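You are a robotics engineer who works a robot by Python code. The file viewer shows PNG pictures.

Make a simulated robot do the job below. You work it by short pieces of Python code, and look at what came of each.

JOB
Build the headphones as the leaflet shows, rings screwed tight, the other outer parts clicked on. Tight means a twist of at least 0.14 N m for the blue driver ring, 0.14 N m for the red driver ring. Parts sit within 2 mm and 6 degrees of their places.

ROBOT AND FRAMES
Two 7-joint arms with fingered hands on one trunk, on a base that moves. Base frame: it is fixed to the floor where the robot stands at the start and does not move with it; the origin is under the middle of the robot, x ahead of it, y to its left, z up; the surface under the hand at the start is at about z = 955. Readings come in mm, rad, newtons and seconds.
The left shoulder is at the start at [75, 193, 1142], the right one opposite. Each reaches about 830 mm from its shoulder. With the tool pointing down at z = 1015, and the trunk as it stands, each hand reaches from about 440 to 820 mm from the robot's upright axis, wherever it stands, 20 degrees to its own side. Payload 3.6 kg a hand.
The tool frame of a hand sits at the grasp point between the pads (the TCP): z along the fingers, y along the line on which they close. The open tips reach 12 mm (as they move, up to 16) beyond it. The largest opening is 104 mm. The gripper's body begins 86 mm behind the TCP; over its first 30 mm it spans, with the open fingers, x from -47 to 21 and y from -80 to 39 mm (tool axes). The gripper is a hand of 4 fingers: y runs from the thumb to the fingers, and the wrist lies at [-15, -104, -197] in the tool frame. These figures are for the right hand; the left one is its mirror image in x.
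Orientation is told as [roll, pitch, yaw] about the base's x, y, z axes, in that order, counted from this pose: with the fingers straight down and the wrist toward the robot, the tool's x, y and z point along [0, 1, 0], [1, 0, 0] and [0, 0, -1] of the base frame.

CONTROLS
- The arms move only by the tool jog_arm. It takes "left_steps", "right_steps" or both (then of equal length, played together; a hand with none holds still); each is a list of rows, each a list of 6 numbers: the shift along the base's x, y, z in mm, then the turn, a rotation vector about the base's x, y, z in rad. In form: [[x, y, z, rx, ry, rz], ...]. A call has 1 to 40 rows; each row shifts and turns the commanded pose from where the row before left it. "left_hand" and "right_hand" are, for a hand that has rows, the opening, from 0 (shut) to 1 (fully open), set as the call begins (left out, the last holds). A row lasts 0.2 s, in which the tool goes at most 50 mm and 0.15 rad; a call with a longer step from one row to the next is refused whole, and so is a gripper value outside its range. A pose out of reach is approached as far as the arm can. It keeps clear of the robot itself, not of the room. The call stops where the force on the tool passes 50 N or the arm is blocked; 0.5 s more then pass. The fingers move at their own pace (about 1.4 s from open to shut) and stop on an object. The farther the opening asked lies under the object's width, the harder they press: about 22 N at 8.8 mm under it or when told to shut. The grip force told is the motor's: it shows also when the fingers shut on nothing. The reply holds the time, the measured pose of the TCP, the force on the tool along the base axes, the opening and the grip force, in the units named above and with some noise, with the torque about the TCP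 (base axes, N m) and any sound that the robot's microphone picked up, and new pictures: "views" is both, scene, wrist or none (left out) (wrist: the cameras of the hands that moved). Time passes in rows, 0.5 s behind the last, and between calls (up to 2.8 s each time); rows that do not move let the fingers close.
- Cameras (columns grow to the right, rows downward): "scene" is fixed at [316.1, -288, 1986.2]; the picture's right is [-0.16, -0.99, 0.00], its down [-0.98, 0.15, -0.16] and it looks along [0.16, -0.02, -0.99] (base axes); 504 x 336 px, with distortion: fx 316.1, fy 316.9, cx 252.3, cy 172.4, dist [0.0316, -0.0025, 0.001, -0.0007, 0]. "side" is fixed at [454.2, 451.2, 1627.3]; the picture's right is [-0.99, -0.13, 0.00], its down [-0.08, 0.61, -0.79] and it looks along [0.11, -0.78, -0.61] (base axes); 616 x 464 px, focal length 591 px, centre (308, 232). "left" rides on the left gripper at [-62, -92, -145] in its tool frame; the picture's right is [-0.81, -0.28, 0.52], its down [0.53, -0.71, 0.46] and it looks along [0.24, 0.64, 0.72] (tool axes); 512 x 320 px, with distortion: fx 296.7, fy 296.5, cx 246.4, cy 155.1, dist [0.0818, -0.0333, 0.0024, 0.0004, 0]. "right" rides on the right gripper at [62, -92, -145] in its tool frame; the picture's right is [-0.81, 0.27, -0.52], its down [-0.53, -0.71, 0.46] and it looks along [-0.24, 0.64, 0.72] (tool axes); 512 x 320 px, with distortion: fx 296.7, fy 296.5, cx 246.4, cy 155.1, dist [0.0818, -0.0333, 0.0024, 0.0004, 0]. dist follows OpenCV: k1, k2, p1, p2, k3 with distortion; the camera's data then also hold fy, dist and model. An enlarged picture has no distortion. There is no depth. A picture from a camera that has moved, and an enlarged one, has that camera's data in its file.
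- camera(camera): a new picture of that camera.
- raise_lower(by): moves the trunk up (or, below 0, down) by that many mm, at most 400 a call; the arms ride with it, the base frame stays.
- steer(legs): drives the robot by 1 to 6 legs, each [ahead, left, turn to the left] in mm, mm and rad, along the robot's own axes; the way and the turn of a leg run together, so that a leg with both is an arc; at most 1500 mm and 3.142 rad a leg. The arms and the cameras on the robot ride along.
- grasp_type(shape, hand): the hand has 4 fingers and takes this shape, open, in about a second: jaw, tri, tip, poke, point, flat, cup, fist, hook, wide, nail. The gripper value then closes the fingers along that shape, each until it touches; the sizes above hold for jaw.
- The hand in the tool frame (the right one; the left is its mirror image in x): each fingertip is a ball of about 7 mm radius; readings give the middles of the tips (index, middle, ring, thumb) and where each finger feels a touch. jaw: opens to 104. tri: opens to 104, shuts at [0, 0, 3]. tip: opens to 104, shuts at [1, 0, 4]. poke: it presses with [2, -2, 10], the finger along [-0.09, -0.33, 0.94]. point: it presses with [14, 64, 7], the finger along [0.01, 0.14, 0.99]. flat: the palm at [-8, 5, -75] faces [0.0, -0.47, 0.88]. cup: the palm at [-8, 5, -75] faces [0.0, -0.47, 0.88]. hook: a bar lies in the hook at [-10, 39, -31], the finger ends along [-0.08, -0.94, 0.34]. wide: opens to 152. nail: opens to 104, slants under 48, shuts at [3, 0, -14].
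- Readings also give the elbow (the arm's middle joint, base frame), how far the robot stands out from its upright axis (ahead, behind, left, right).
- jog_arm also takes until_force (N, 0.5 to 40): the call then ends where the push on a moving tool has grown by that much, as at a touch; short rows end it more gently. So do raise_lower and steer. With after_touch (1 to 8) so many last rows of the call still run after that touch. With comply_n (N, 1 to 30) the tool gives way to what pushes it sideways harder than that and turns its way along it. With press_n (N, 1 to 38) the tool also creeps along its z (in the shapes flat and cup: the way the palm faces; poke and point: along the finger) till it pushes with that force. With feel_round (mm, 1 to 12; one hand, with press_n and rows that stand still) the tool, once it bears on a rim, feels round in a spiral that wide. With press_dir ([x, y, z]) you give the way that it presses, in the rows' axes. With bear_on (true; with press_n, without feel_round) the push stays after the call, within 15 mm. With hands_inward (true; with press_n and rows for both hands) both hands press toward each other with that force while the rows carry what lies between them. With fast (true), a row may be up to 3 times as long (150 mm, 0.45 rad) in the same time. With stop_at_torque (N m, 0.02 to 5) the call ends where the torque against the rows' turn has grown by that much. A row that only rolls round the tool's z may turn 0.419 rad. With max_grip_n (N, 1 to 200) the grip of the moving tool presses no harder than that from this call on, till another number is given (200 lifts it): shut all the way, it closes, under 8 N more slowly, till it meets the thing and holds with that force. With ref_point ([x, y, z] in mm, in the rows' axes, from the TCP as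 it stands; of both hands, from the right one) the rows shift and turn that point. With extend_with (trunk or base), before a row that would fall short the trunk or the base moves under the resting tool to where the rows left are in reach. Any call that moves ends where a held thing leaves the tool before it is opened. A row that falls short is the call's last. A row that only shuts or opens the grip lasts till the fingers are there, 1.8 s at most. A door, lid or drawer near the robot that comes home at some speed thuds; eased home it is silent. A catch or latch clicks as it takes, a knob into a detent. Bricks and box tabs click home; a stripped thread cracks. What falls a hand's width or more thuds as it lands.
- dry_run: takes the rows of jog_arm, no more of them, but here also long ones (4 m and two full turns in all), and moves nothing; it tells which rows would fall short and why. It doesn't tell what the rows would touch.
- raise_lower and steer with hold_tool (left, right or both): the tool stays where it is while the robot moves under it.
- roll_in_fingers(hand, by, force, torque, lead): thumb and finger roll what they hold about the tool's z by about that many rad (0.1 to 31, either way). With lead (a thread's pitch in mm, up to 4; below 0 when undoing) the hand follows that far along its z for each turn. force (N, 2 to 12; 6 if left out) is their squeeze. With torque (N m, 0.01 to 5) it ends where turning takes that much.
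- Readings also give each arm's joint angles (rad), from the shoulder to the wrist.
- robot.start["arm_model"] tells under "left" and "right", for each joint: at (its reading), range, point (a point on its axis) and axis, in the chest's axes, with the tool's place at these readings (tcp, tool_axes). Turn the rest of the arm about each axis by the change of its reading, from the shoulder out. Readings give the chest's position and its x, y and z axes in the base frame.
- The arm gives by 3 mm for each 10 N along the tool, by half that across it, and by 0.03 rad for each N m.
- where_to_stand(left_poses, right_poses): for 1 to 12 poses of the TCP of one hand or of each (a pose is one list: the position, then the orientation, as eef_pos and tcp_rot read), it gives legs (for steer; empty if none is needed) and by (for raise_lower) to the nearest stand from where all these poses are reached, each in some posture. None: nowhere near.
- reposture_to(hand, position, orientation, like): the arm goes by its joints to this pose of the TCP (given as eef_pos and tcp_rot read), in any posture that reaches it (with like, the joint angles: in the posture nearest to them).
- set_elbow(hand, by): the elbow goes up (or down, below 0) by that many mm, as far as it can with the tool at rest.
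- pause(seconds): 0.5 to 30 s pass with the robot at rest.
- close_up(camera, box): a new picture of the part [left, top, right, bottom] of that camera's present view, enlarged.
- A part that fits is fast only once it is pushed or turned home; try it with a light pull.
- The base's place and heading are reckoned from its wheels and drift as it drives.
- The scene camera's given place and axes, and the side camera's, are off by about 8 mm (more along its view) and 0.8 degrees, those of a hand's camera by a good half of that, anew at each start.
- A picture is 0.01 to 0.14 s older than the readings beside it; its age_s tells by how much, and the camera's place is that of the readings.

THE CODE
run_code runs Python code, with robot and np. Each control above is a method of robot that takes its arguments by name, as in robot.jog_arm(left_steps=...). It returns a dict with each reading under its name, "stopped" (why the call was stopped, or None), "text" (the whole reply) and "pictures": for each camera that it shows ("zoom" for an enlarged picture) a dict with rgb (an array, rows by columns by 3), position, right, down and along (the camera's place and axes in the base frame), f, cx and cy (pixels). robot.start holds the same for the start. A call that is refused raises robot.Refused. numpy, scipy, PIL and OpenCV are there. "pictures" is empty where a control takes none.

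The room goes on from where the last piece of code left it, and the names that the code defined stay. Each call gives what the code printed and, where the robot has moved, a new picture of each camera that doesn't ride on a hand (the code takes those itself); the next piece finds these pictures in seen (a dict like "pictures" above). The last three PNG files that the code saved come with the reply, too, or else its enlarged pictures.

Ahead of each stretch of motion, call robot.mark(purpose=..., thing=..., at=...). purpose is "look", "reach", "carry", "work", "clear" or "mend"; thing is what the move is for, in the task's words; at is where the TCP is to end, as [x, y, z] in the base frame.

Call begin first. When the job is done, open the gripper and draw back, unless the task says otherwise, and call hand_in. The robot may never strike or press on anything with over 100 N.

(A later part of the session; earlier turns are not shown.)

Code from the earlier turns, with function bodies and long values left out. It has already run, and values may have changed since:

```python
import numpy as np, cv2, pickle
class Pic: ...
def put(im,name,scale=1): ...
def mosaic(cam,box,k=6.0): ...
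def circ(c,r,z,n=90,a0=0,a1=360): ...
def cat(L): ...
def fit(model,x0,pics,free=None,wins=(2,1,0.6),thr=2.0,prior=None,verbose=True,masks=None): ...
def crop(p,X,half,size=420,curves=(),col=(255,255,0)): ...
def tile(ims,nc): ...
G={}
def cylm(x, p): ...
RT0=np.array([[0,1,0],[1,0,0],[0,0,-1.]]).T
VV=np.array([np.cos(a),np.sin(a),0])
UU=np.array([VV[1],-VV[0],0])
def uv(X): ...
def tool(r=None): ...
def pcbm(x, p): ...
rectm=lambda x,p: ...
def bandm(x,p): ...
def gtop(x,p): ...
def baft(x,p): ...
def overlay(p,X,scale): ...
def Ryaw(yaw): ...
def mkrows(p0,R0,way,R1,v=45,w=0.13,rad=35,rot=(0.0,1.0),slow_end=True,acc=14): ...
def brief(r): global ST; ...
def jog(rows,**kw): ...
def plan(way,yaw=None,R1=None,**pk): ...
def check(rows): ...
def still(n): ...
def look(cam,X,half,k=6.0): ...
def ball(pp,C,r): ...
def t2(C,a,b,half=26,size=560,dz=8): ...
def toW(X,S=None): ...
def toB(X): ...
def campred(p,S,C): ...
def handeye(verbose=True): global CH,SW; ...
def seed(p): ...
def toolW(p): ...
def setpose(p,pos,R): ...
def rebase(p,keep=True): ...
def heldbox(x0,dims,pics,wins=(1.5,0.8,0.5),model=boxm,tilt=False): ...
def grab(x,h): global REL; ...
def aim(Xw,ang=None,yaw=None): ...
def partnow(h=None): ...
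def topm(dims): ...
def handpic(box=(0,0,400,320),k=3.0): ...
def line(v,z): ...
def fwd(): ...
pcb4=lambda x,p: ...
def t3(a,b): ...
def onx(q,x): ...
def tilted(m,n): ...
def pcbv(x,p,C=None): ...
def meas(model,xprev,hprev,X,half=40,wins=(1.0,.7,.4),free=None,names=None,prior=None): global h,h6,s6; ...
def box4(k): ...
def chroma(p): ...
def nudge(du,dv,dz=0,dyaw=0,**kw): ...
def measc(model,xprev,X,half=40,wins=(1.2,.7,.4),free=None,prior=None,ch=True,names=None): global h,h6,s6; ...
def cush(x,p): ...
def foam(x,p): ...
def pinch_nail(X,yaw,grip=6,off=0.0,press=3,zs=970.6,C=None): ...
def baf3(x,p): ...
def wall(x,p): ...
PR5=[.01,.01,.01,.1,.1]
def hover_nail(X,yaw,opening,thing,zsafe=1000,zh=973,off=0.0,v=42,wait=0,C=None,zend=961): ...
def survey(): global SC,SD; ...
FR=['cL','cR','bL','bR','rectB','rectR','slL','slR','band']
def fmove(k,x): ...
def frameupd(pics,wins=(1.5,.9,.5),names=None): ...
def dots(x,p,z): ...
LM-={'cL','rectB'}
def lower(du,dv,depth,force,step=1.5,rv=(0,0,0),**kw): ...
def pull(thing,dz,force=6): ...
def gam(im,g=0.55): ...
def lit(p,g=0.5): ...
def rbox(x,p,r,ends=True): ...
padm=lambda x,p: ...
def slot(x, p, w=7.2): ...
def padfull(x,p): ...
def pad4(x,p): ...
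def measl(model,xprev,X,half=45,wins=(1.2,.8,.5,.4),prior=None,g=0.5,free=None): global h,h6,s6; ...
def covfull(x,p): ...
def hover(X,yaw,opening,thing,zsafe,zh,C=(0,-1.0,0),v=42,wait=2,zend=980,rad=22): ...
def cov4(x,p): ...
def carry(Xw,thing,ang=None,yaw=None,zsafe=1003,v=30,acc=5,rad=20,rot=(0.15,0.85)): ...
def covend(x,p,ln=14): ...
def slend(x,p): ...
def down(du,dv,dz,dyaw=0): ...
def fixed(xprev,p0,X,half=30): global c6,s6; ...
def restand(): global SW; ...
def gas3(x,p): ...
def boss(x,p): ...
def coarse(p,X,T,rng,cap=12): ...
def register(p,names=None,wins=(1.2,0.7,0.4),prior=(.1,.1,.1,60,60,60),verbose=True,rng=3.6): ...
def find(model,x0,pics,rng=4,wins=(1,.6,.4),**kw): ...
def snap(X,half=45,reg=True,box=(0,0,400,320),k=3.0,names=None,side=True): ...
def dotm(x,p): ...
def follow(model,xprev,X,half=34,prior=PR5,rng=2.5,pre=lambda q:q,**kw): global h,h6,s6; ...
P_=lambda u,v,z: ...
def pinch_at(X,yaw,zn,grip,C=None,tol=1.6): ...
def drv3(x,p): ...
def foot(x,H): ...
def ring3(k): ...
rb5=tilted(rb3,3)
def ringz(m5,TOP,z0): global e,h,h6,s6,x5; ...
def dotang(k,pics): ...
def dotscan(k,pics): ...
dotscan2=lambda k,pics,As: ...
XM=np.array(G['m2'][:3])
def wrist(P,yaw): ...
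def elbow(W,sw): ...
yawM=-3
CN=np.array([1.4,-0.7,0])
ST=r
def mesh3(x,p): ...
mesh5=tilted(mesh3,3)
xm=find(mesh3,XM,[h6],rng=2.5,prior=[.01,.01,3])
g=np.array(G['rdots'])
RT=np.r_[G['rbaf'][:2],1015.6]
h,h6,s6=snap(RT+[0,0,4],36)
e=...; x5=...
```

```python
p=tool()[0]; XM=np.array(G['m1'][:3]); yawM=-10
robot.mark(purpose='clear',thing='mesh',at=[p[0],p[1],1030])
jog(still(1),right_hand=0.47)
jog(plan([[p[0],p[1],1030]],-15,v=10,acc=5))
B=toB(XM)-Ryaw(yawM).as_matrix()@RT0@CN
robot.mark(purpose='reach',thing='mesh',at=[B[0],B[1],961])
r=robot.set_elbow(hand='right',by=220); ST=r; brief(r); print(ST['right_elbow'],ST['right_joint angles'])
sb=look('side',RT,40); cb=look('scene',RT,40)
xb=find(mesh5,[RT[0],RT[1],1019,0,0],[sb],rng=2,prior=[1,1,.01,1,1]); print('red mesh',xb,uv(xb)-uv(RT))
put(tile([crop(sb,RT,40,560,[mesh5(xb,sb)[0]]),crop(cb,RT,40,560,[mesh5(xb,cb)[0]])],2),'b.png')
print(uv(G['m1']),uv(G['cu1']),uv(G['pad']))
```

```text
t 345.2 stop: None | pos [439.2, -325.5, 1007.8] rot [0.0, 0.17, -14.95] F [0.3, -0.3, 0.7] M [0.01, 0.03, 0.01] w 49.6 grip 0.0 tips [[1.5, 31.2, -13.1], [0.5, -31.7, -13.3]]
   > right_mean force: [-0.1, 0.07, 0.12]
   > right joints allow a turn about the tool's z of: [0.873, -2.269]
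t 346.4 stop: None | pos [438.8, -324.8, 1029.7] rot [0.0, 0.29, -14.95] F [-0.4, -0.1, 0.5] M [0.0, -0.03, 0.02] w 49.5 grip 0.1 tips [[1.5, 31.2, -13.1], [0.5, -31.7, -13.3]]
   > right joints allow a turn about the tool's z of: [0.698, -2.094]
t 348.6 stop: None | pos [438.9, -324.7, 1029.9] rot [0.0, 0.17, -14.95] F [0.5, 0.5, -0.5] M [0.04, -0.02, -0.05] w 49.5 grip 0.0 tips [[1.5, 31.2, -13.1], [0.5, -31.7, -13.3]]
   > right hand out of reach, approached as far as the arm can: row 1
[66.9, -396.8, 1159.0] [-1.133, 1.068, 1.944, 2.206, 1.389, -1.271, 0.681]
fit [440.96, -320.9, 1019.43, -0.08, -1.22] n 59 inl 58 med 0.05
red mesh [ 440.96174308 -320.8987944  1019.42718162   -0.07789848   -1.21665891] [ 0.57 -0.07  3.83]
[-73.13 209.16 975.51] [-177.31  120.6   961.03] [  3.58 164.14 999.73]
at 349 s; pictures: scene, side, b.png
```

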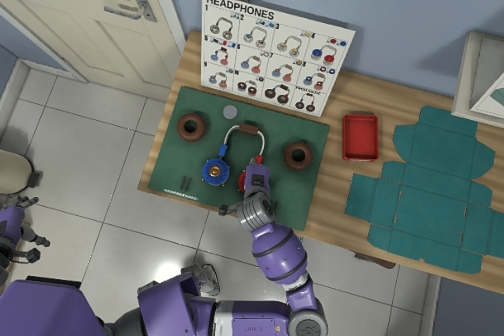

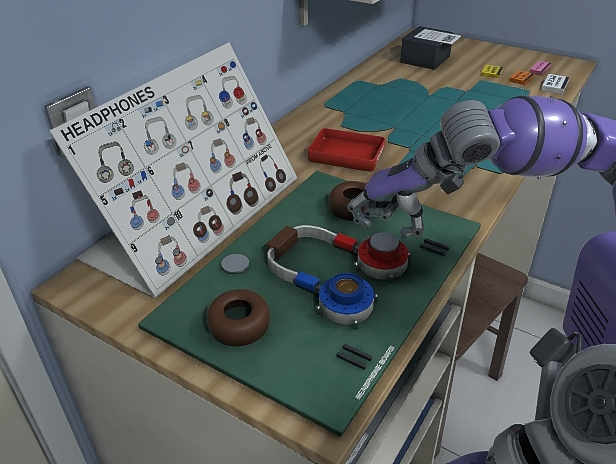

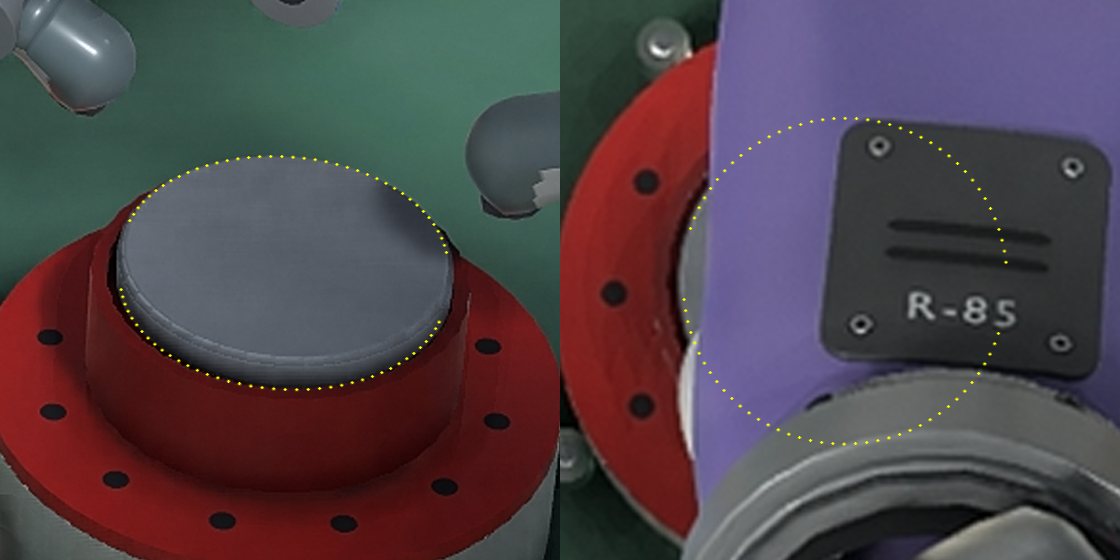

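```python
p=tool()[0]; yawM=-27
B=toB(XM)-Ryaw(yawM).as_matrix()@RT0@CN
rows=plan([[B[0],B[1],1030],[B[0],B[1],1008]],yawM,v=42,rad=20,rot=(0.1,0.85),acc=7)
assert check(np.r_[rows,[[0,0,-48,0,0,0]]])
robot.mark(purpose='reach',thing='mesh',at=[B[0],B[1],961])
jog(rows); print(ST['right_elbow'],uv(ST['right_elbow']),ST['right_joint angles'])
if ST['right_elbow'][2]>1075:
    jog(plan([[B[0],B[1],973]],yawM,v=12,acc=5)); print(ST['right_elbow'])
    h,h6,s6=snap(XM,40)
    xm=find(mesh3,XM,[h6],rng=2.5,prior=[.01,.01,3]); print(xm,xm-XM)
    t=np.array(ST['right_fingertips']); C=(t[0]+t[3])/2*[1,1,0]; tp,tR=toolW(h); print('tool',tp,'off',(xm[:3]-(tp+tR@C)).round(2))
    put(tile([crop(h6,XM,40,560,[mesh3(xm,h6)[0]]),crop(s6,XM,40,560,[mesh3(xm,s6)[0]])],2),'a.png')
sb=look('side',RT,40); cb=look('scene',RT,40)
xb=find(mesh5,[RT[0],RT[1],1019,0,0],[sb,cb],rng=2,prior=PR5); print('red mesh',xb,uv(xb)-uv(RT))
put(tile([crop(sb,RT,40,560,[mesh5(xb,sb)[0]]),crop(cb,RT,40,560,[mesh5(xb,cb)[0]])],2),'b.png')
```

```text
13 rows: every row is in reach
t 351.4 stop: None | pos [686.0, -291.2, 1009.4] rot [0.11, -0.11, -27.33] F [0.3, -0.8, 0.1] M [0.02, -0.03, 0.01] w 49.5 grip 0.1 tips [[1.5, 31.2, -13.1], [0.5, -31.7, -13.3]]
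   > right joints allow a turn about the tool's z of: [1.396, -1.396]
[311.0, -334.3, 1163.9] [ 126.29 -113.86 1163.9 ] [-0.86, 1.904, 1.527, 1.374, 1.112, -1.285, 0.89]
t 352.7 stop: None | pos [689.3, -292.2, 971.4] rot [-0.06, -0.11, -26.7] F [0.1, 0.4, 0.2] M [-0.01, -0.04, 0.02] w 49.5 grip 0.0 tips [[1.5, 31.2, -13.1], [0.5, -31.7, -13.3]]
   > right joints allow a turn about the tool's z of: [1.396, -1.396]
[312.6, -333.8, 1159.7]
reg shift [-0.2  0.4] inl 68 of 69 med 0.047; TOO FEW, kept the readings; tool seen - read [0. 0. 0.]
fit [686.66, -285.89, 977.01] n 59 inl 59 med 0.03
[ 686.65723649 -285.89110876  977.01267011] [-1.03986233  1.42335948  1.5004369 ]
tool [ 689.08852725 -289.69363528  973.93810703] off [-2.66  2.8   3.08]
fit [440.81, -322.24, 1018.28, -0.47, -1.22] n 79 inl 68 med 0.07
red mesh [ 440.81320255 -322.24422916 1018.2758687    -0.47108097   -1.22086192] [1.86 0.36 2.68]
at 353 s; pictures: scene, side, a.png, b.png
```

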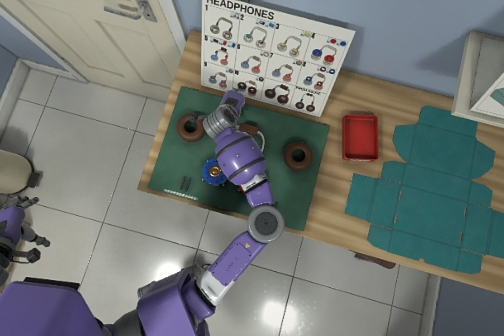

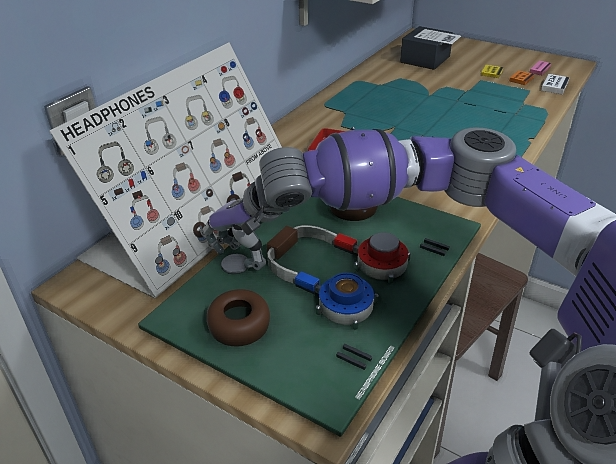

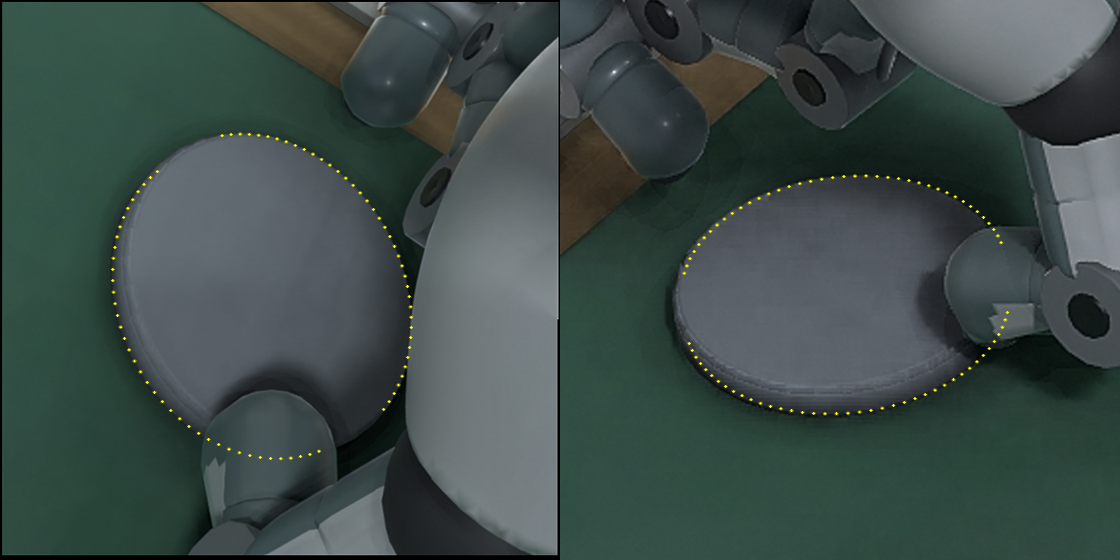

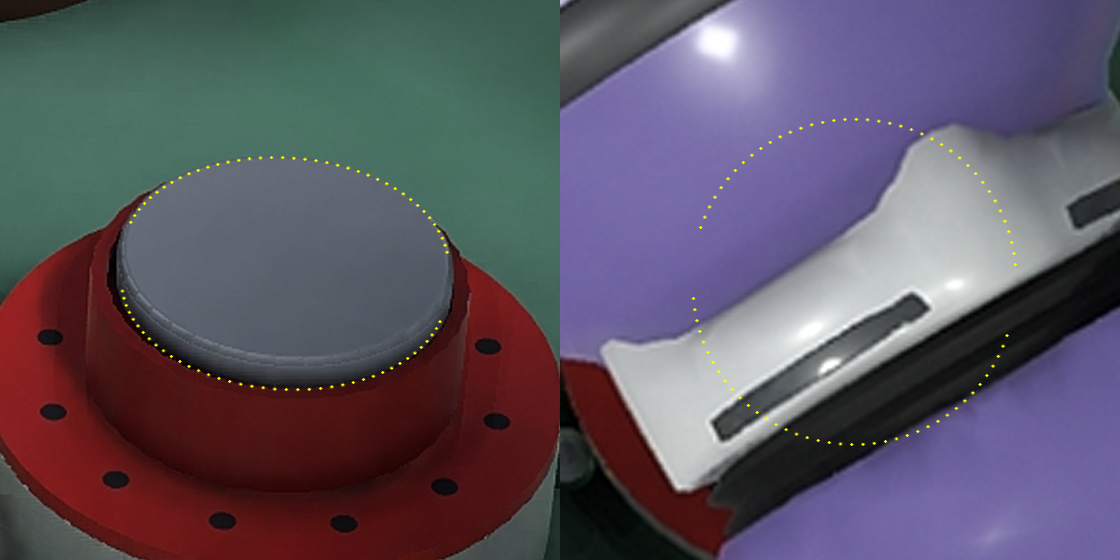

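```python
def meshoff():
    f=lambda x,p:cylm([x[0],x[1],975.6,x[2],970.7],p)
    x=fit(f,[XM[0]-.5,XM[1]+.7,23.2],[h6],wins=(1.5,.8,.5))
    t=np.array(ST['right_fingertips']); C=(t[0]+t[3])/2*[1,1,0]; tp,tR=toolW(h); xm=np.r_[x[:2],975.6]; d=xm-(tp+tR@C); print('tool',tp.round(1),'off',d.round(2)); return xm,d
xm,d=meshoff()
nudge(d@UU*.9,d@VV*.9,-1)
h,h6,s6=snap(XM,40); xm,d=meshoff()
if np.hypot(*d[:2])<1.3:
    LM.discard('m1')
    pinch_nail(xm,yawM,grip=6)
    h,h6,s6=snap(XM,40)
    x5=find(mesh5,[*xm[:3],0,0],[h6],rng=2.5,prior=[.01,.01,10,.5,.5]); print(x5); grab(x5[:3],h)
put(tile([crop(h6,XM,40,560,[mesh3(xm,h6)[0]]),crop(s6,XM,40,560,[mesh3(xm,s6)[0]])],2),'a.png')
```

```text
fit [687.16, -286.79, 23.39] n 58 inl 57 med 0.03
tool [ 689.1 -289.7  973.9] off [-2.15  1.9   1.66]
t 353.8 stop: None | pos [687.1, -290.4, 969.2] rot [-0.06, -0.11, -26.7] F [0.2, 0.0, 0.4] M [-0.03, -0.06, 0.02] w 49.5 grip 0.1 tips [[1.5, 31.2, -13.1], [0.5, -31.7, -13.3]]
   > right joints allow a turn about the tool's z of: [1.396, -1.396]
reg shift [-1.2  1.2] inl 71 of 73 med 0.035; TOO FEW, kept the readings; tool seen - read [-0.  0.  0.]
fit [686.29, -285.67, 23.21] n 58 inl 55 med 0.04
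tool [ 686.9 -287.9  971.8] off [-0.83  1.23  3.85]
at 354 s; pictures: scene, side, a.png
```

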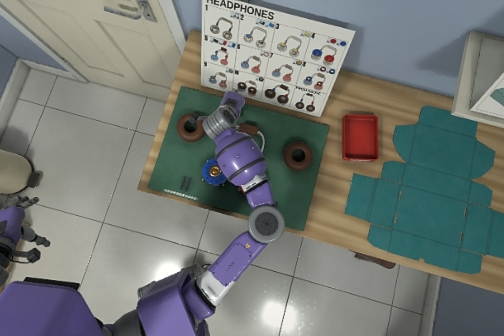

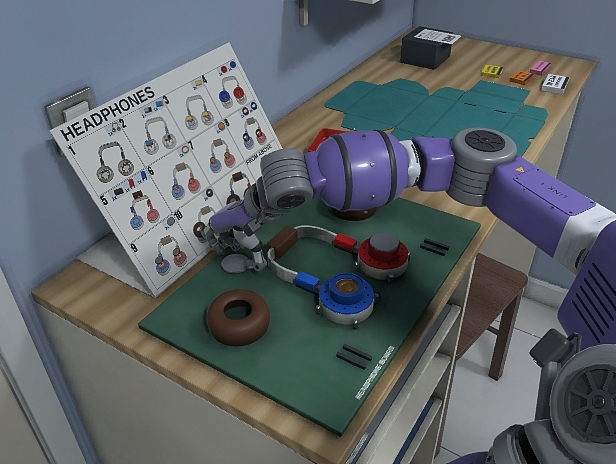

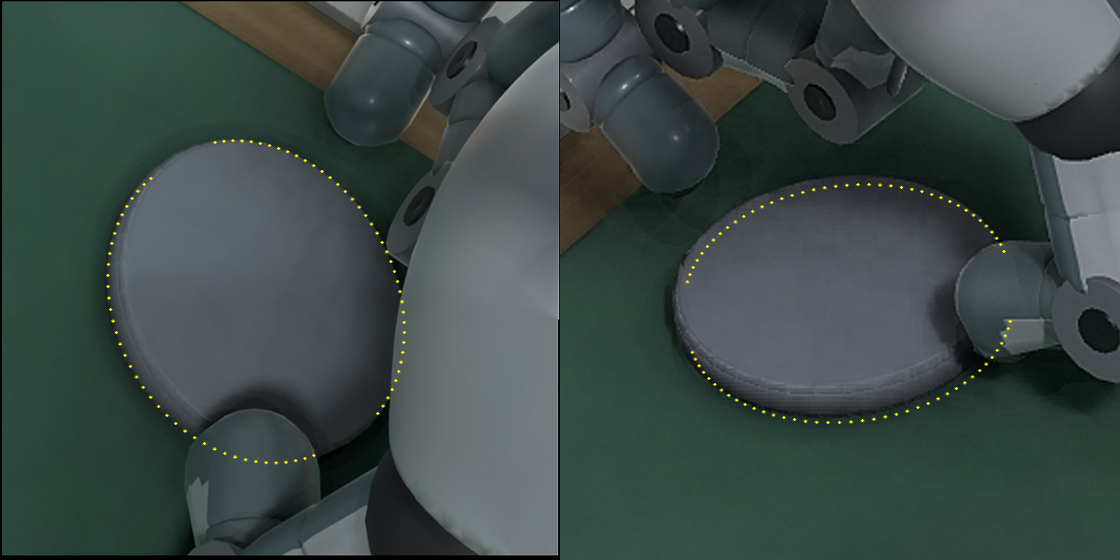

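```python
LM.discard('m1')
pinch_nail(xm-d*[.15,.15,0],yawM,grip=6)
h,h6,s6=snap(XM,40)
x5=find(mesh5,[*xm[:3],0,0],[h6],rng=2.5,prior=[.01,.01,10,.5,.5]); print(x5); grab(x5[:3],h)
put(tile([crop(h6,XM,40,560,[mesh5(x5,h6)[0]]),crop(s6,XM,40,560,[mesh5(x5,s6)[0]])],2),'a.png')
```

```text
correction [-0.71  1.05] gap 8.5
t 355.1 stop: None | pos [687.3, -288.8, 963.0] rot [0.11, -0.23, -27.44] F [-0.8, -1.2, 4.6] M [-0.04, -0.02, 0.0] w 49.0 grip 0.1 tips [[1.5, 31.2, -13.1], [0.5, -31.7, -13.3]]
   > right_mean force: [0.12, -0.25, 2.17]
   > right_touch: [[3.9, 28.6, -4.9], -, -, [-2.7, -27.3, -6.5]]
   > right joints allow a turn about the tool's z of: [1.396, -1.396]
t 356.2 stop: None | pos [686.3, -288.9, 960.4] rot [0.0, -0.06, -27.27] F [-0.5, -0.1, 1.7] M [0.0, -0.05, 0.03] w 42.6 grip 5.0 tips [[0.6, 29.2, -13.8], [1.1, -29.1, -14.7]]
   > right_mean force: [-0.07, -0.34, 1.99]
   > right_touch: [[-0.3, 24.3, -10.2], -, -, [1.2, -24.6, -10.9]]
   > right joints allow a turn about the tool's z of: [1.396, -1.396]
reg shift [-0.4  1.8] inl 33 of 34 med 0.057; TOO FEW, kept the readings; tool seen - read [-0. -0.  0.]
fit [686.01, -285.89, 975.68, 0.28, 0.01] n 34 inl 33 med 0.03
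[ 686.01246598 -285.89101259  975.67719009    0.28457022    0.01364041]
in tool [  0.42  -0.31 -12.68] 0
at 356 s; pictures: scene, side, a.png
```

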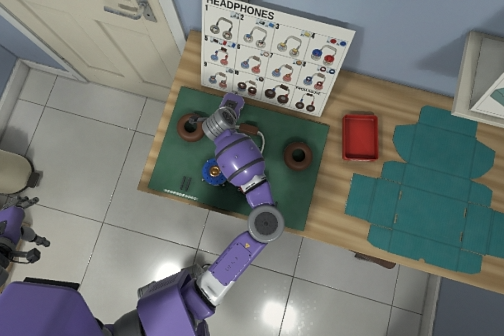

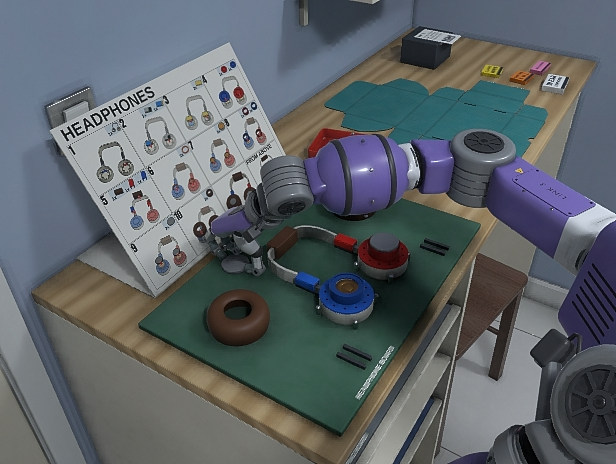

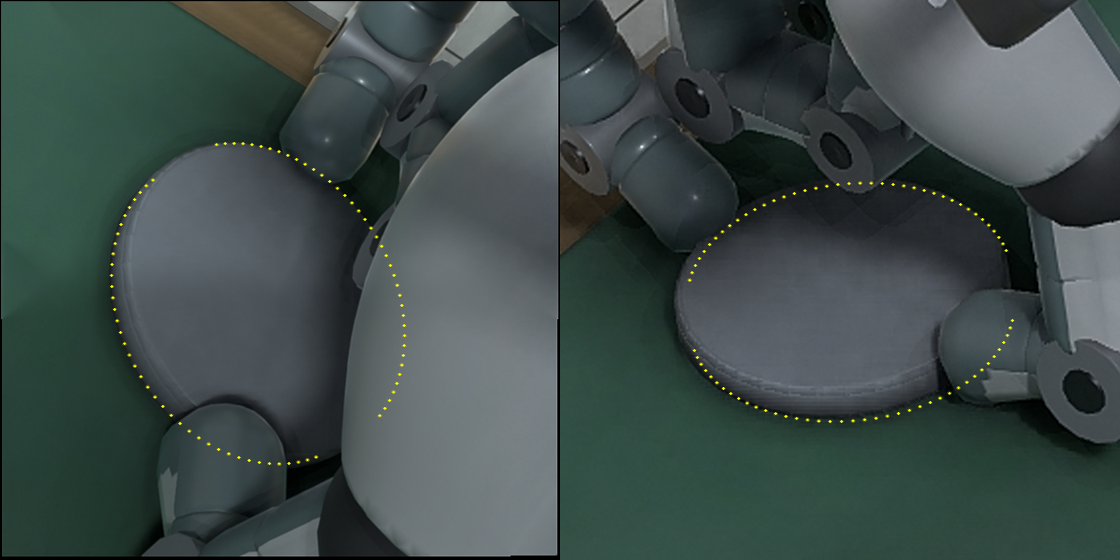

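```python
BT=np.r_[G['bbaf'][:2],1015.6]
carry(BT+[0,0,5+7.0],'mesh',yaw=-10,zsafe=1027,v=30,acc=4); print(ST['right_elbow'])
h,h6,s6=snap(BT+[0,0,4],36)
x5=find(mesh5,[*(partnow(h)[:3]-[0,0,1.5]),0,0],[h6,s6],rng=3,prior=PR5); e=uv(foot(x5,5))-uv(BT); print(x5.round(2),e); grab(x5[:3],h)
put(tile([crop(h6,BT+[0,0,4],36,560,[mesh5(x5,h6)[0]]),crop(s6,BT+[0,0,4],36,560,[mesh5(x5,s6)[0]])],2),'a.png')
```

```text
17 rows: every row is in reach
t 360.0 stop: None | pos [494.0, -216.2, 1011.6] rot [-0.34, 0.23, -9.8] F [-0.1, 0.7, 0.6] M [0.01, 0.01, -0.02] w 42.2 grip 5.5 tips [[1.4, 28.1, -14.9], [1.1, -29.1, -14.7]]
   > right_touch: [[0.9, 24.0, -7.7], -, -, [1.6, -23.5, -8.4]]
   > right joints allow a turn about the tool's z of: [0.873, -3.665]
[179.5, -395.3, 1135.4]
reg shift [-0.8 -0.4] inl 202 of 212 med 0.06; tool seen - read [-0.09 -0.75  0.11]
fit [494.96, -214.18, 1025.27, -1.74, 2.02] n 96 inl 96 med 0.07
[ 494.96 -214.18 1025.27   -1.74    2.02] [-0.02  1.63  4.68]
in tool [  0.85  -0.02 -11.24] 0
at 360 s; pictures: scene, side, a.png
```

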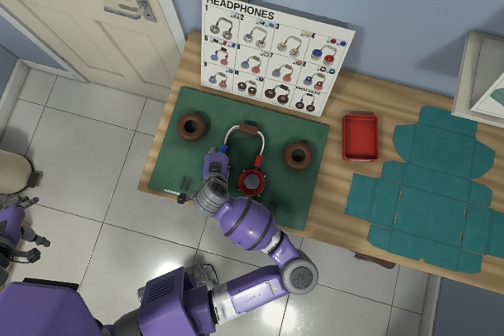

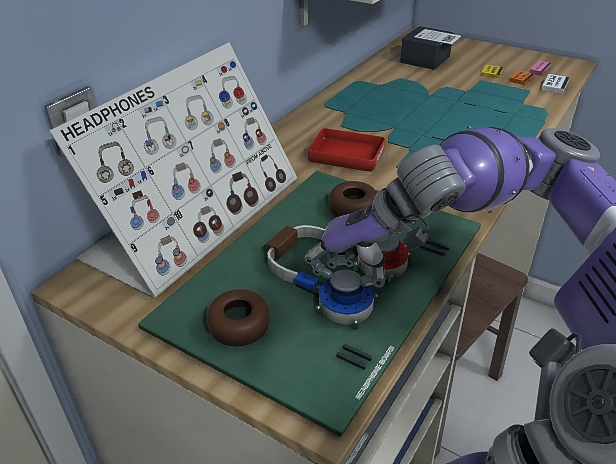

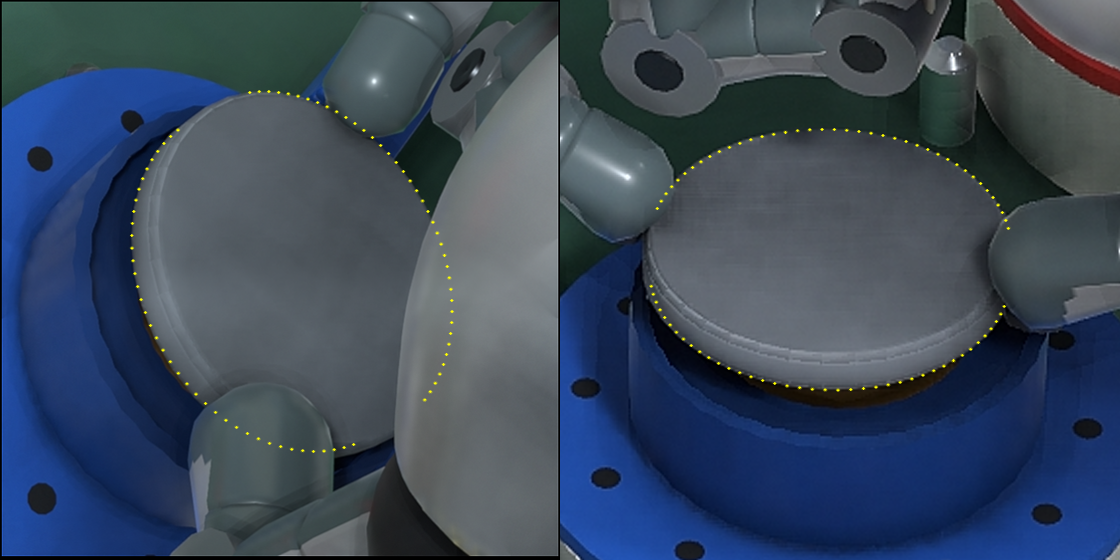

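```python
down(-e[0]*.85,-e[1]*.85,-2.8)
x5=follow(mesh5,x5,BT+[0,0,3],36); e=uv(foot(x5,5))-uv(BT); print(x5.round(2),e)
if np.hypot(*e[:2])>0.8:
    nudge(-e[0]*.85,-e[1]*.85,-0.3)
    x5=follow(mesh5,x5,BT+[0,0,3],36); e=uv(foot(x5,5))-uv(BT); print(x5.round(2),e)
if np.hypot(*e[:2])<=0.8:
    lower(-e[0]*.5,-e[1]*.5,e[2]+3.5,2.5,step=1.2)
    x5=follow(mesh5,x5,BT+[0,0,2],36); e=uv(foot(x5,5))-uv(BT); print(x5.round(2),e)
put(tile([crop(h6,BT+[0,0,4],36,560,[mesh5(x5,h6)[0]]),crop(s6,BT+[0,0,4],36,560,[mesh5(x5,s6)[0]])],2),'a.png')
```

```text
t 360.9 stop: None | pos [491.6, -215.9, 1010.2] rot [-0.29, 0.34, -9.68] F [-0.6, 0.5, -0.2] M [-0.02, -0.01, -0.01] w 42.2 grip 5.8 tips [[1.4, 28.1, -14.9], [1.1, -29.1, -14.7]]
   > right_touch: [[0.8, 24.8, -7.9], -, -, [1.9, -23.1, -8.1]]
   > right joints allow a turn about the tool's z of: [0.873, -3.665]
reg shift [0.  0.4] inl 154 of 176 med 0.076; tool seen - read [ 1.11 -0.63 -0.83]
moved [ 0.11 -1.25 -2.33]
fit [493.92, -213.82, 1022.57, -1.43, 1.53] n 101 inl 98 med 0.04
[ 493.92 -213.82 1022.57   -1.43    1.53] [0.13 0.56 1.97]
t 362.8 stop: stopped in row 7 (right hand): the force on the tool changed by as much as was asked; the commanded pose now lies on the row's line, as far along as the tool got | pos [491.8, -215.5, 1007.3] rot [-0.17, 0.23, -9.68] F [-0.2, -0.5, 1.7] M [0.02, -0.03, -0.01] w 42.2 grip 6.1 tips [[1.4, 28.1, -14.9], [1.1, -29.1, -14.7]]
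   > right_touch: [[0.9, 23.4, -7.6], -, -, [1.0, -23.4, -8.5]]
   > right joints allow a turn about the tool's z of: [2.094, -3.665]
   > stopped in row 7 (right hand): the force on the tool changed by as much as was asked; the commanded pose now lies on the row's line, as far along as the tool got
reg shift [0.2 0.6] inl 221 of 229 med 0.059; tool seen - read [ 1.23 -0.37 -1.03]
moved [-0.72  0.02 -3.08]
fit [493.87, -213.86, 1019.69, -0.55, 1.16] n 69 inl 66 med 0.04
[ 493.87 -213.86 1019.69   -0.55    1.16] [ 0.21  0.61 -0.91]
at 363 s; pictures: scene, side, a.png
```

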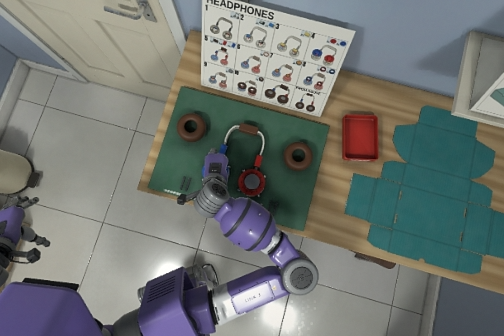

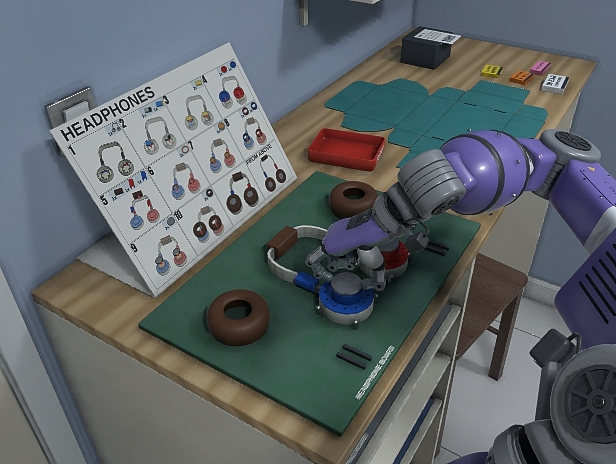

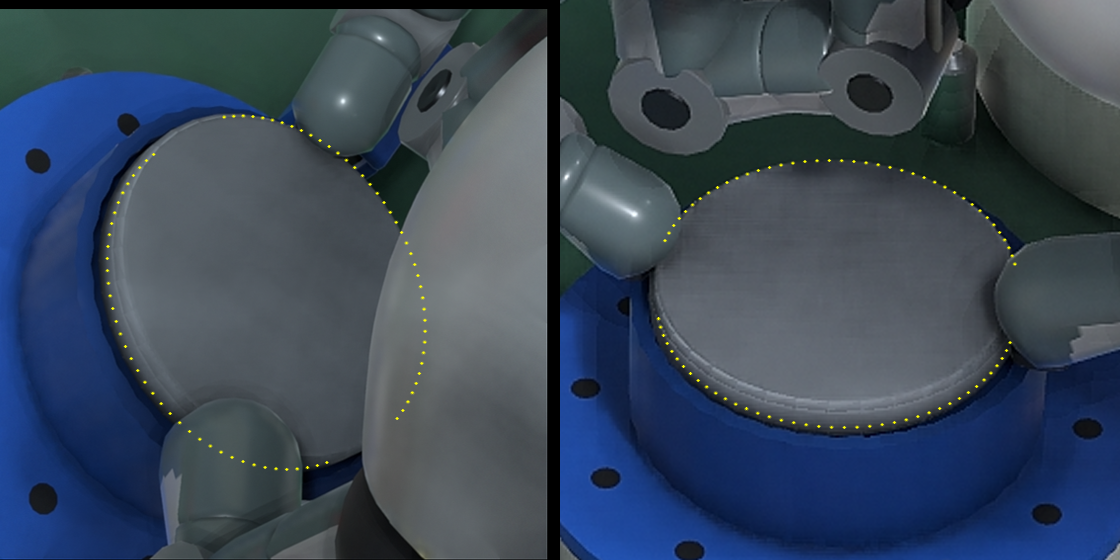

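```python
survey()
ims=[]
for k in ['cu1','cu2']:
    x0=np.array(G[k]); x=fit(cush,x0,[SC,SD],free=[0,1],wins=(2.5,1.2,.6)); print(k,x,uv(x)); G[k]=x
    X=np.r_[x[:2],988]
    ims+=[crop(SC,X,62,520,[cush(x,SC)[0]]),crop(SD,X,62,520,[cush(x,SD)[0]])]
put(tile(ims,2),'a.png')
from PIL import Image
z=mosaic('side',[140,165,300,290],6); Image.fromarray(z.rgb.astype(np.uint8)).save('b.png')
z=mosaic('scene',[198,60,338,120],6); Image.fromarray(z.rgb.astype(np.uint8)).resize((1260,540)).save('c.png')
```

```text
fit [650.33, -155.45, 961.03, 46.63, 44.95, 15.43, 17.31] n 137 inl 116 med 0.15
cu1 [ 650.32886148 -155.4549031   961.02689645   46.62576412   44.95048147
   15.43230034   17.30963483] [-177.5   120.33  961.03]
fit [502.61, -481.5, 961.03, 46.63, 44.95, 15.43, 17.31] n 104 inl 75 med 0.18
cu2 [ 502.60800447 -481.49815783  961.02689645   46.62576412   44.95048147
   15.43230034   17.30963483] [180.44 121.62 961.03]
at 363 s; pictures: a.png, b.png, c.png
```

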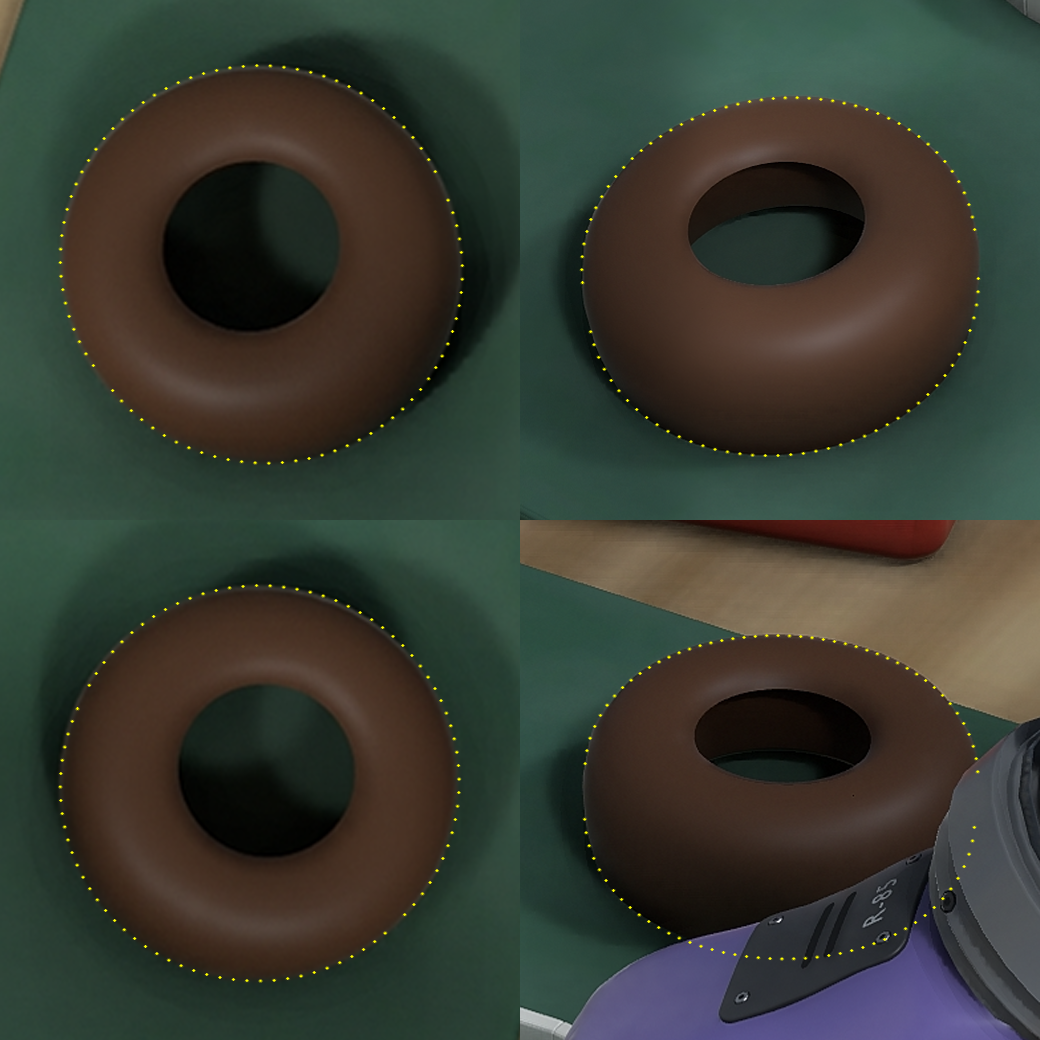

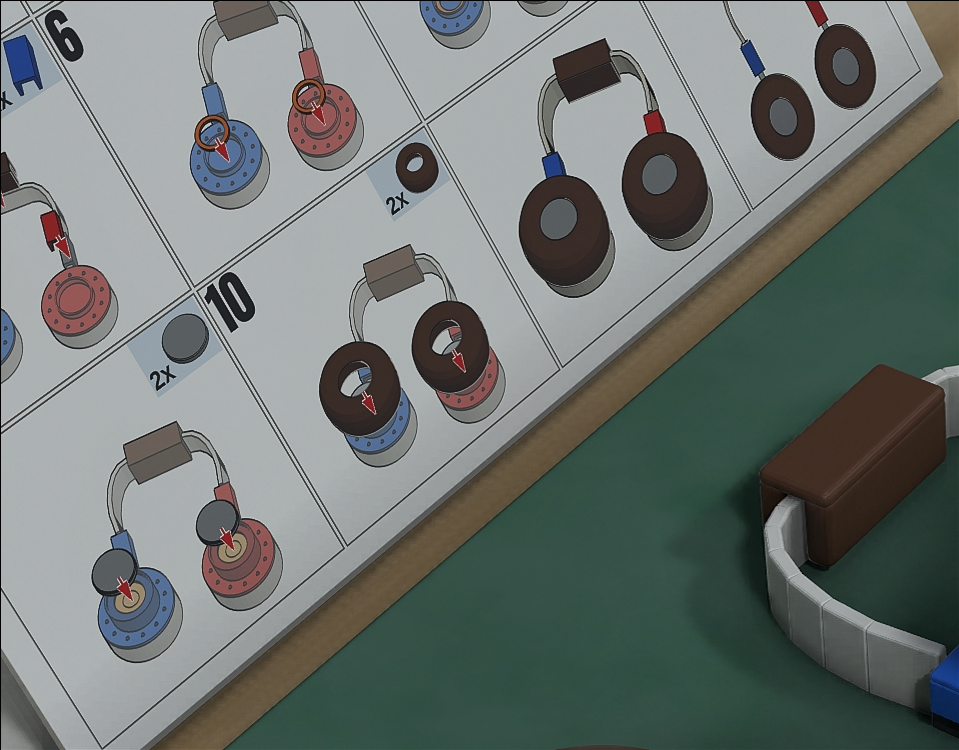

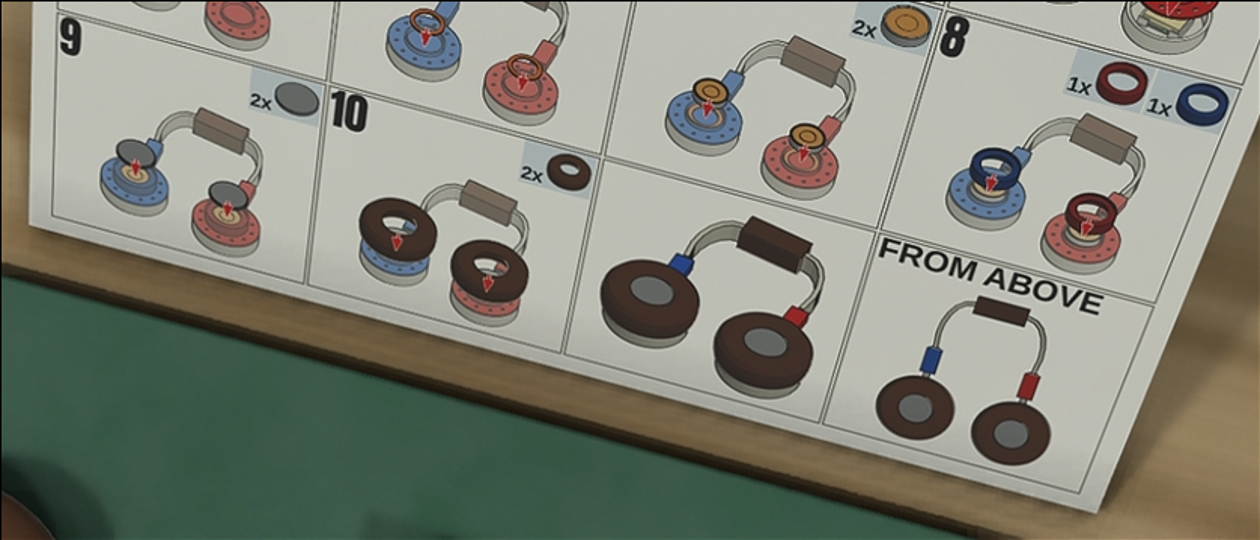

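```python
ims=[]; HO={}
for k in ['cu1','cu2']:
    g=G[k]; f=lambda x,p:circ(x,x[3],x[2],70)
    best=None
    for z0 in (996,999,1002):
        x=fit(f,[g[0],g[1],z0,20.0],[SC,SD],wins=(2.5,1.2,.6,.4))
    HO[k]=x; print(k,x-np.r_[g[:2],0,0])
    X=np.r_[x[:2],998]
    ims+=[crop(SC,X,30,480,[f(x,SC)[0]]),crop(SD,X,30,480,[f(x,SD)[0]])]
put(tile(ims,2),'a.png')
```

```text
fit [650.12, -155.49, 1000.38, 20.81] n 116 inl 113 med 0.06
fit [650.13, -155.49, 1000.37, 20.81] n 111 inl 109 med 0.05
fit [650.13, -155.49, 1000.37, 20.81] n 112 inl 110 med 0.05
cu1 [  -0.20116361   -0.03079052 1000.36969004   20.81302119]
fit [502.46, -480.93, 1000.7, 20.84] n 112 inl 110 med 0.03
fit [502.47, -480.94, 1000.7, 20.84] n 110 inl 109 med 0.03
fit [502.47, -480.94, 1000.7, 20.84] n 112 inl 110 med 0.03
cu2 [  -0.14021874    0.55911852 1000.69937275   20.83797226]
at 363 s; pictures: a.png
```

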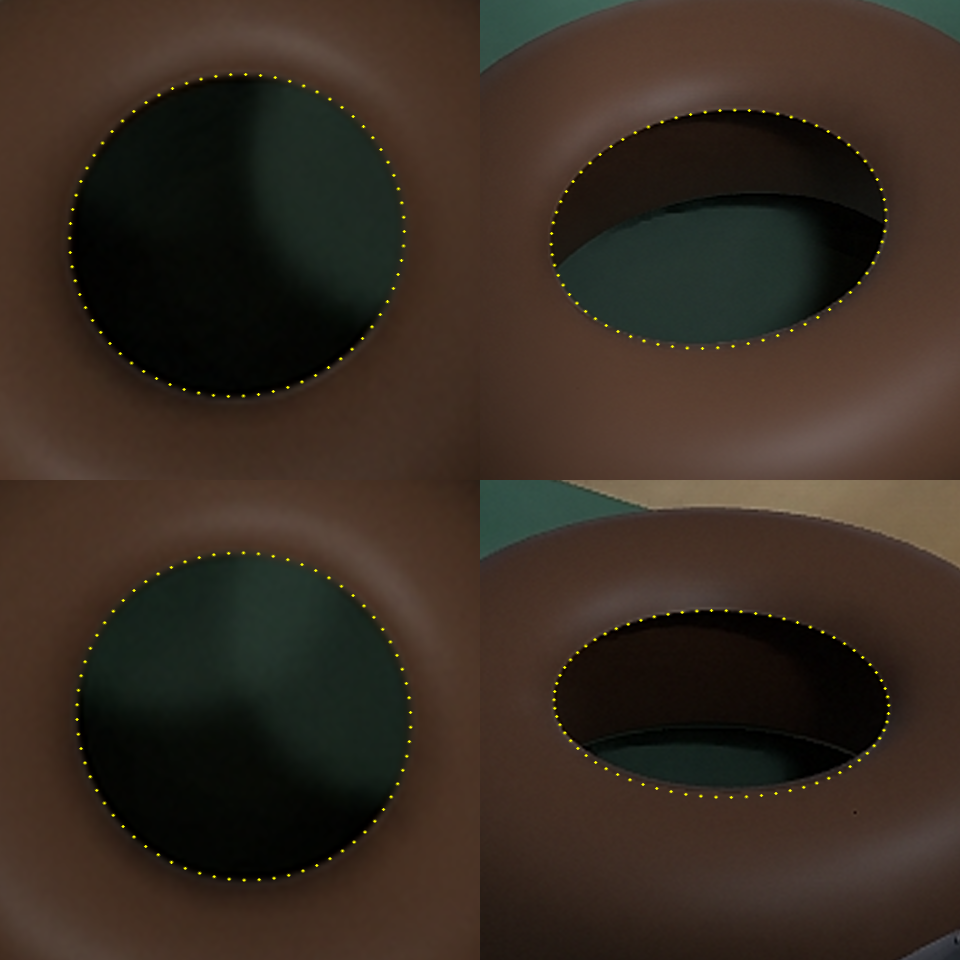

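```python
def cu3(x,p): return cat([circ(x,20.83,x[2],70),cush([x[0],x[1],x[2]-39.5,46.63,44.95,15.43,17.31],p)])
cu5=tilted(cu3,3)
p=tool()[0]; XC=np.r_[HO['cu1'][:2],1000.5]; yawC=-12
B=toB(XC)-Ryaw(yawC).as_matrix()@RT0@np.array([0,-0.5,0])
rows=plan([[p[0],p[1],1034],[B[0],B[1],1034]],yawC,v=42,rad=20,rot=(0.15,0.9),acc=7)
assert check(np.r_[rows,[[0,0,-48,0,0,0]]])
robot.mark(purpose='clear',thing='mesh',at=[p[0],p[1],1034])
jog(still(1),right_hand=0.47)
robot.mark(purpose='reach',thing='cushion',at=[B[0],B[1],988])
jog(rows); print(ST['right_elbow'])
r=robot.grasp_type(shape='tri',hand='right'); ST=r; brief(r)
if ST['right_elbow'][2]>1075:
    jog(plan([[B[0],B[1],1012]],yawC,v=10,acc=5),right_hand=1.0); print(ST['right_fingertips'],ST['right_elbow'])
    h,h6,s6=snap(XC-[0,0,8],60)
    xc=find(cu3,XC,[h6],rng=3,prior=[.01,.01,3]); print(xc,xc-XC)
    put(tile([crop(h6,XC-[0,0,8],60,560,[cu3(xc,h6)[0]]),crop(s6,XC-[0,0,8],60,560,[cu3(xc,s6)[0]])],2),'a.png')
ims=[]
for T in (BT,RT):
    sb=look('side',T,40); cb=look('scene',T,40)
    xb=find(mesh5,[T[0],T[1],1019,0,0],[sb,cb],rng=2,prior=PR5); print('mesh',xb,uv(xb)-uv(T))
    ims+=[crop(sb,T,36,480,[mesh5(xb,sb)[0]]),crop(cb,T,36,480,[mesh5(xb,cb)[0]])]
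put(tile(ims,2),'b.png')
```

```text
11 rows: every row is in reach
t 364.1 stop: None | pos [493.0, -215.6, 1007.1] rot [-0.29, 0.34, -9.68] F [1.0, -1.1, 2.3] M [0.0, 0.11, -0.01] w 49.2 grip 0.1 tips [[1.1, 31.0, -13.4], [-0.7, -31.1, -13.9]]
   > right_mean force: [0.03, -0.06, 1.41]
   > right_touch: [-, -, -, [-3.6, -25.8, -6.6]]
   > right joints allow a turn about the tool's z of: [2.094, -3.665]
t 366.4 stop: None | pos [651.5, -157.3, 1034.1] rot [-0.11, -0.06, -12.15] F [0.4, 0.0, 0.4] M [-0.04, -0.03, -0.01] w 48.5 grip 0.0 tips [[1.1, 31.0, -13.4], [1.2, -32.2, -14.3]]
   > right joints allow a turn about the tool's z of: [1.571, -1.92]
[318.3, -322.8, 1194.9]
t 367.3 stop: None | pos [651.0, -157.3, 1034.0] rot [-0.11, -0.17, -12.15] F [-0.4, 0.6, 0.1] M [-0.06, 0.03, 0.01] w 90.7 grip 0.1 tips [[7.6, 56.7, 4.0], [1.2, -56.8, 1.8]]
t 368.7 stop: None | pos [649.4, -157.9, 1011.9] rot [-0.11, -0.17, -12.15] F [0.3, -0.2, 0.8] M [-0.01, -0.01, -0.02] w 96.6 grip 0.2 tips [[7.7, 59.2, 2.9], [-0.2, -58.7, 1.5]]
   > right joints allow a turn about the tool's z of: [1.745, -2.094]
[[7.7, 59.2, 2.9], [-8.6, 59.4, 4.3], [-25.2, -6.8, -56.0], [-0.2, -58.7, 1.5]] [317.3, -328.6, 1185.9]
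reg shift [2.  1.8] inl 17 of 17 med 0.017; TOO FEW, kept the readings; tool seen - read [-0. -0.  0.]
fit [648.75, -155.29, 1001.04] n 82 inl 81 med 0.03
[ 648.74542285 -155.29441855 1001.03759548] [-1.38227502  0.19127507  0.53759548]
fit [494.15, -211.58, 1021.19, -1.71, -1.38] n 63 inl 54 med 0.07
mesh [ 494.14950229 -211.58040369 1021.19255182   -1.71317622   -1.37590483] [-1.88 -0.03  5.59]
fit [441.14, -321.21, 1019.13, -0.99, -1.36] n 106 inl 99 med 0.09
mesh [ 441.14123131 -321.21115252 1019.1287495    -0.98709209   -1.3552042 ] [0.78 0.23 3.53]
at 373 s; pictures: scene, side, a.png, b.png
```

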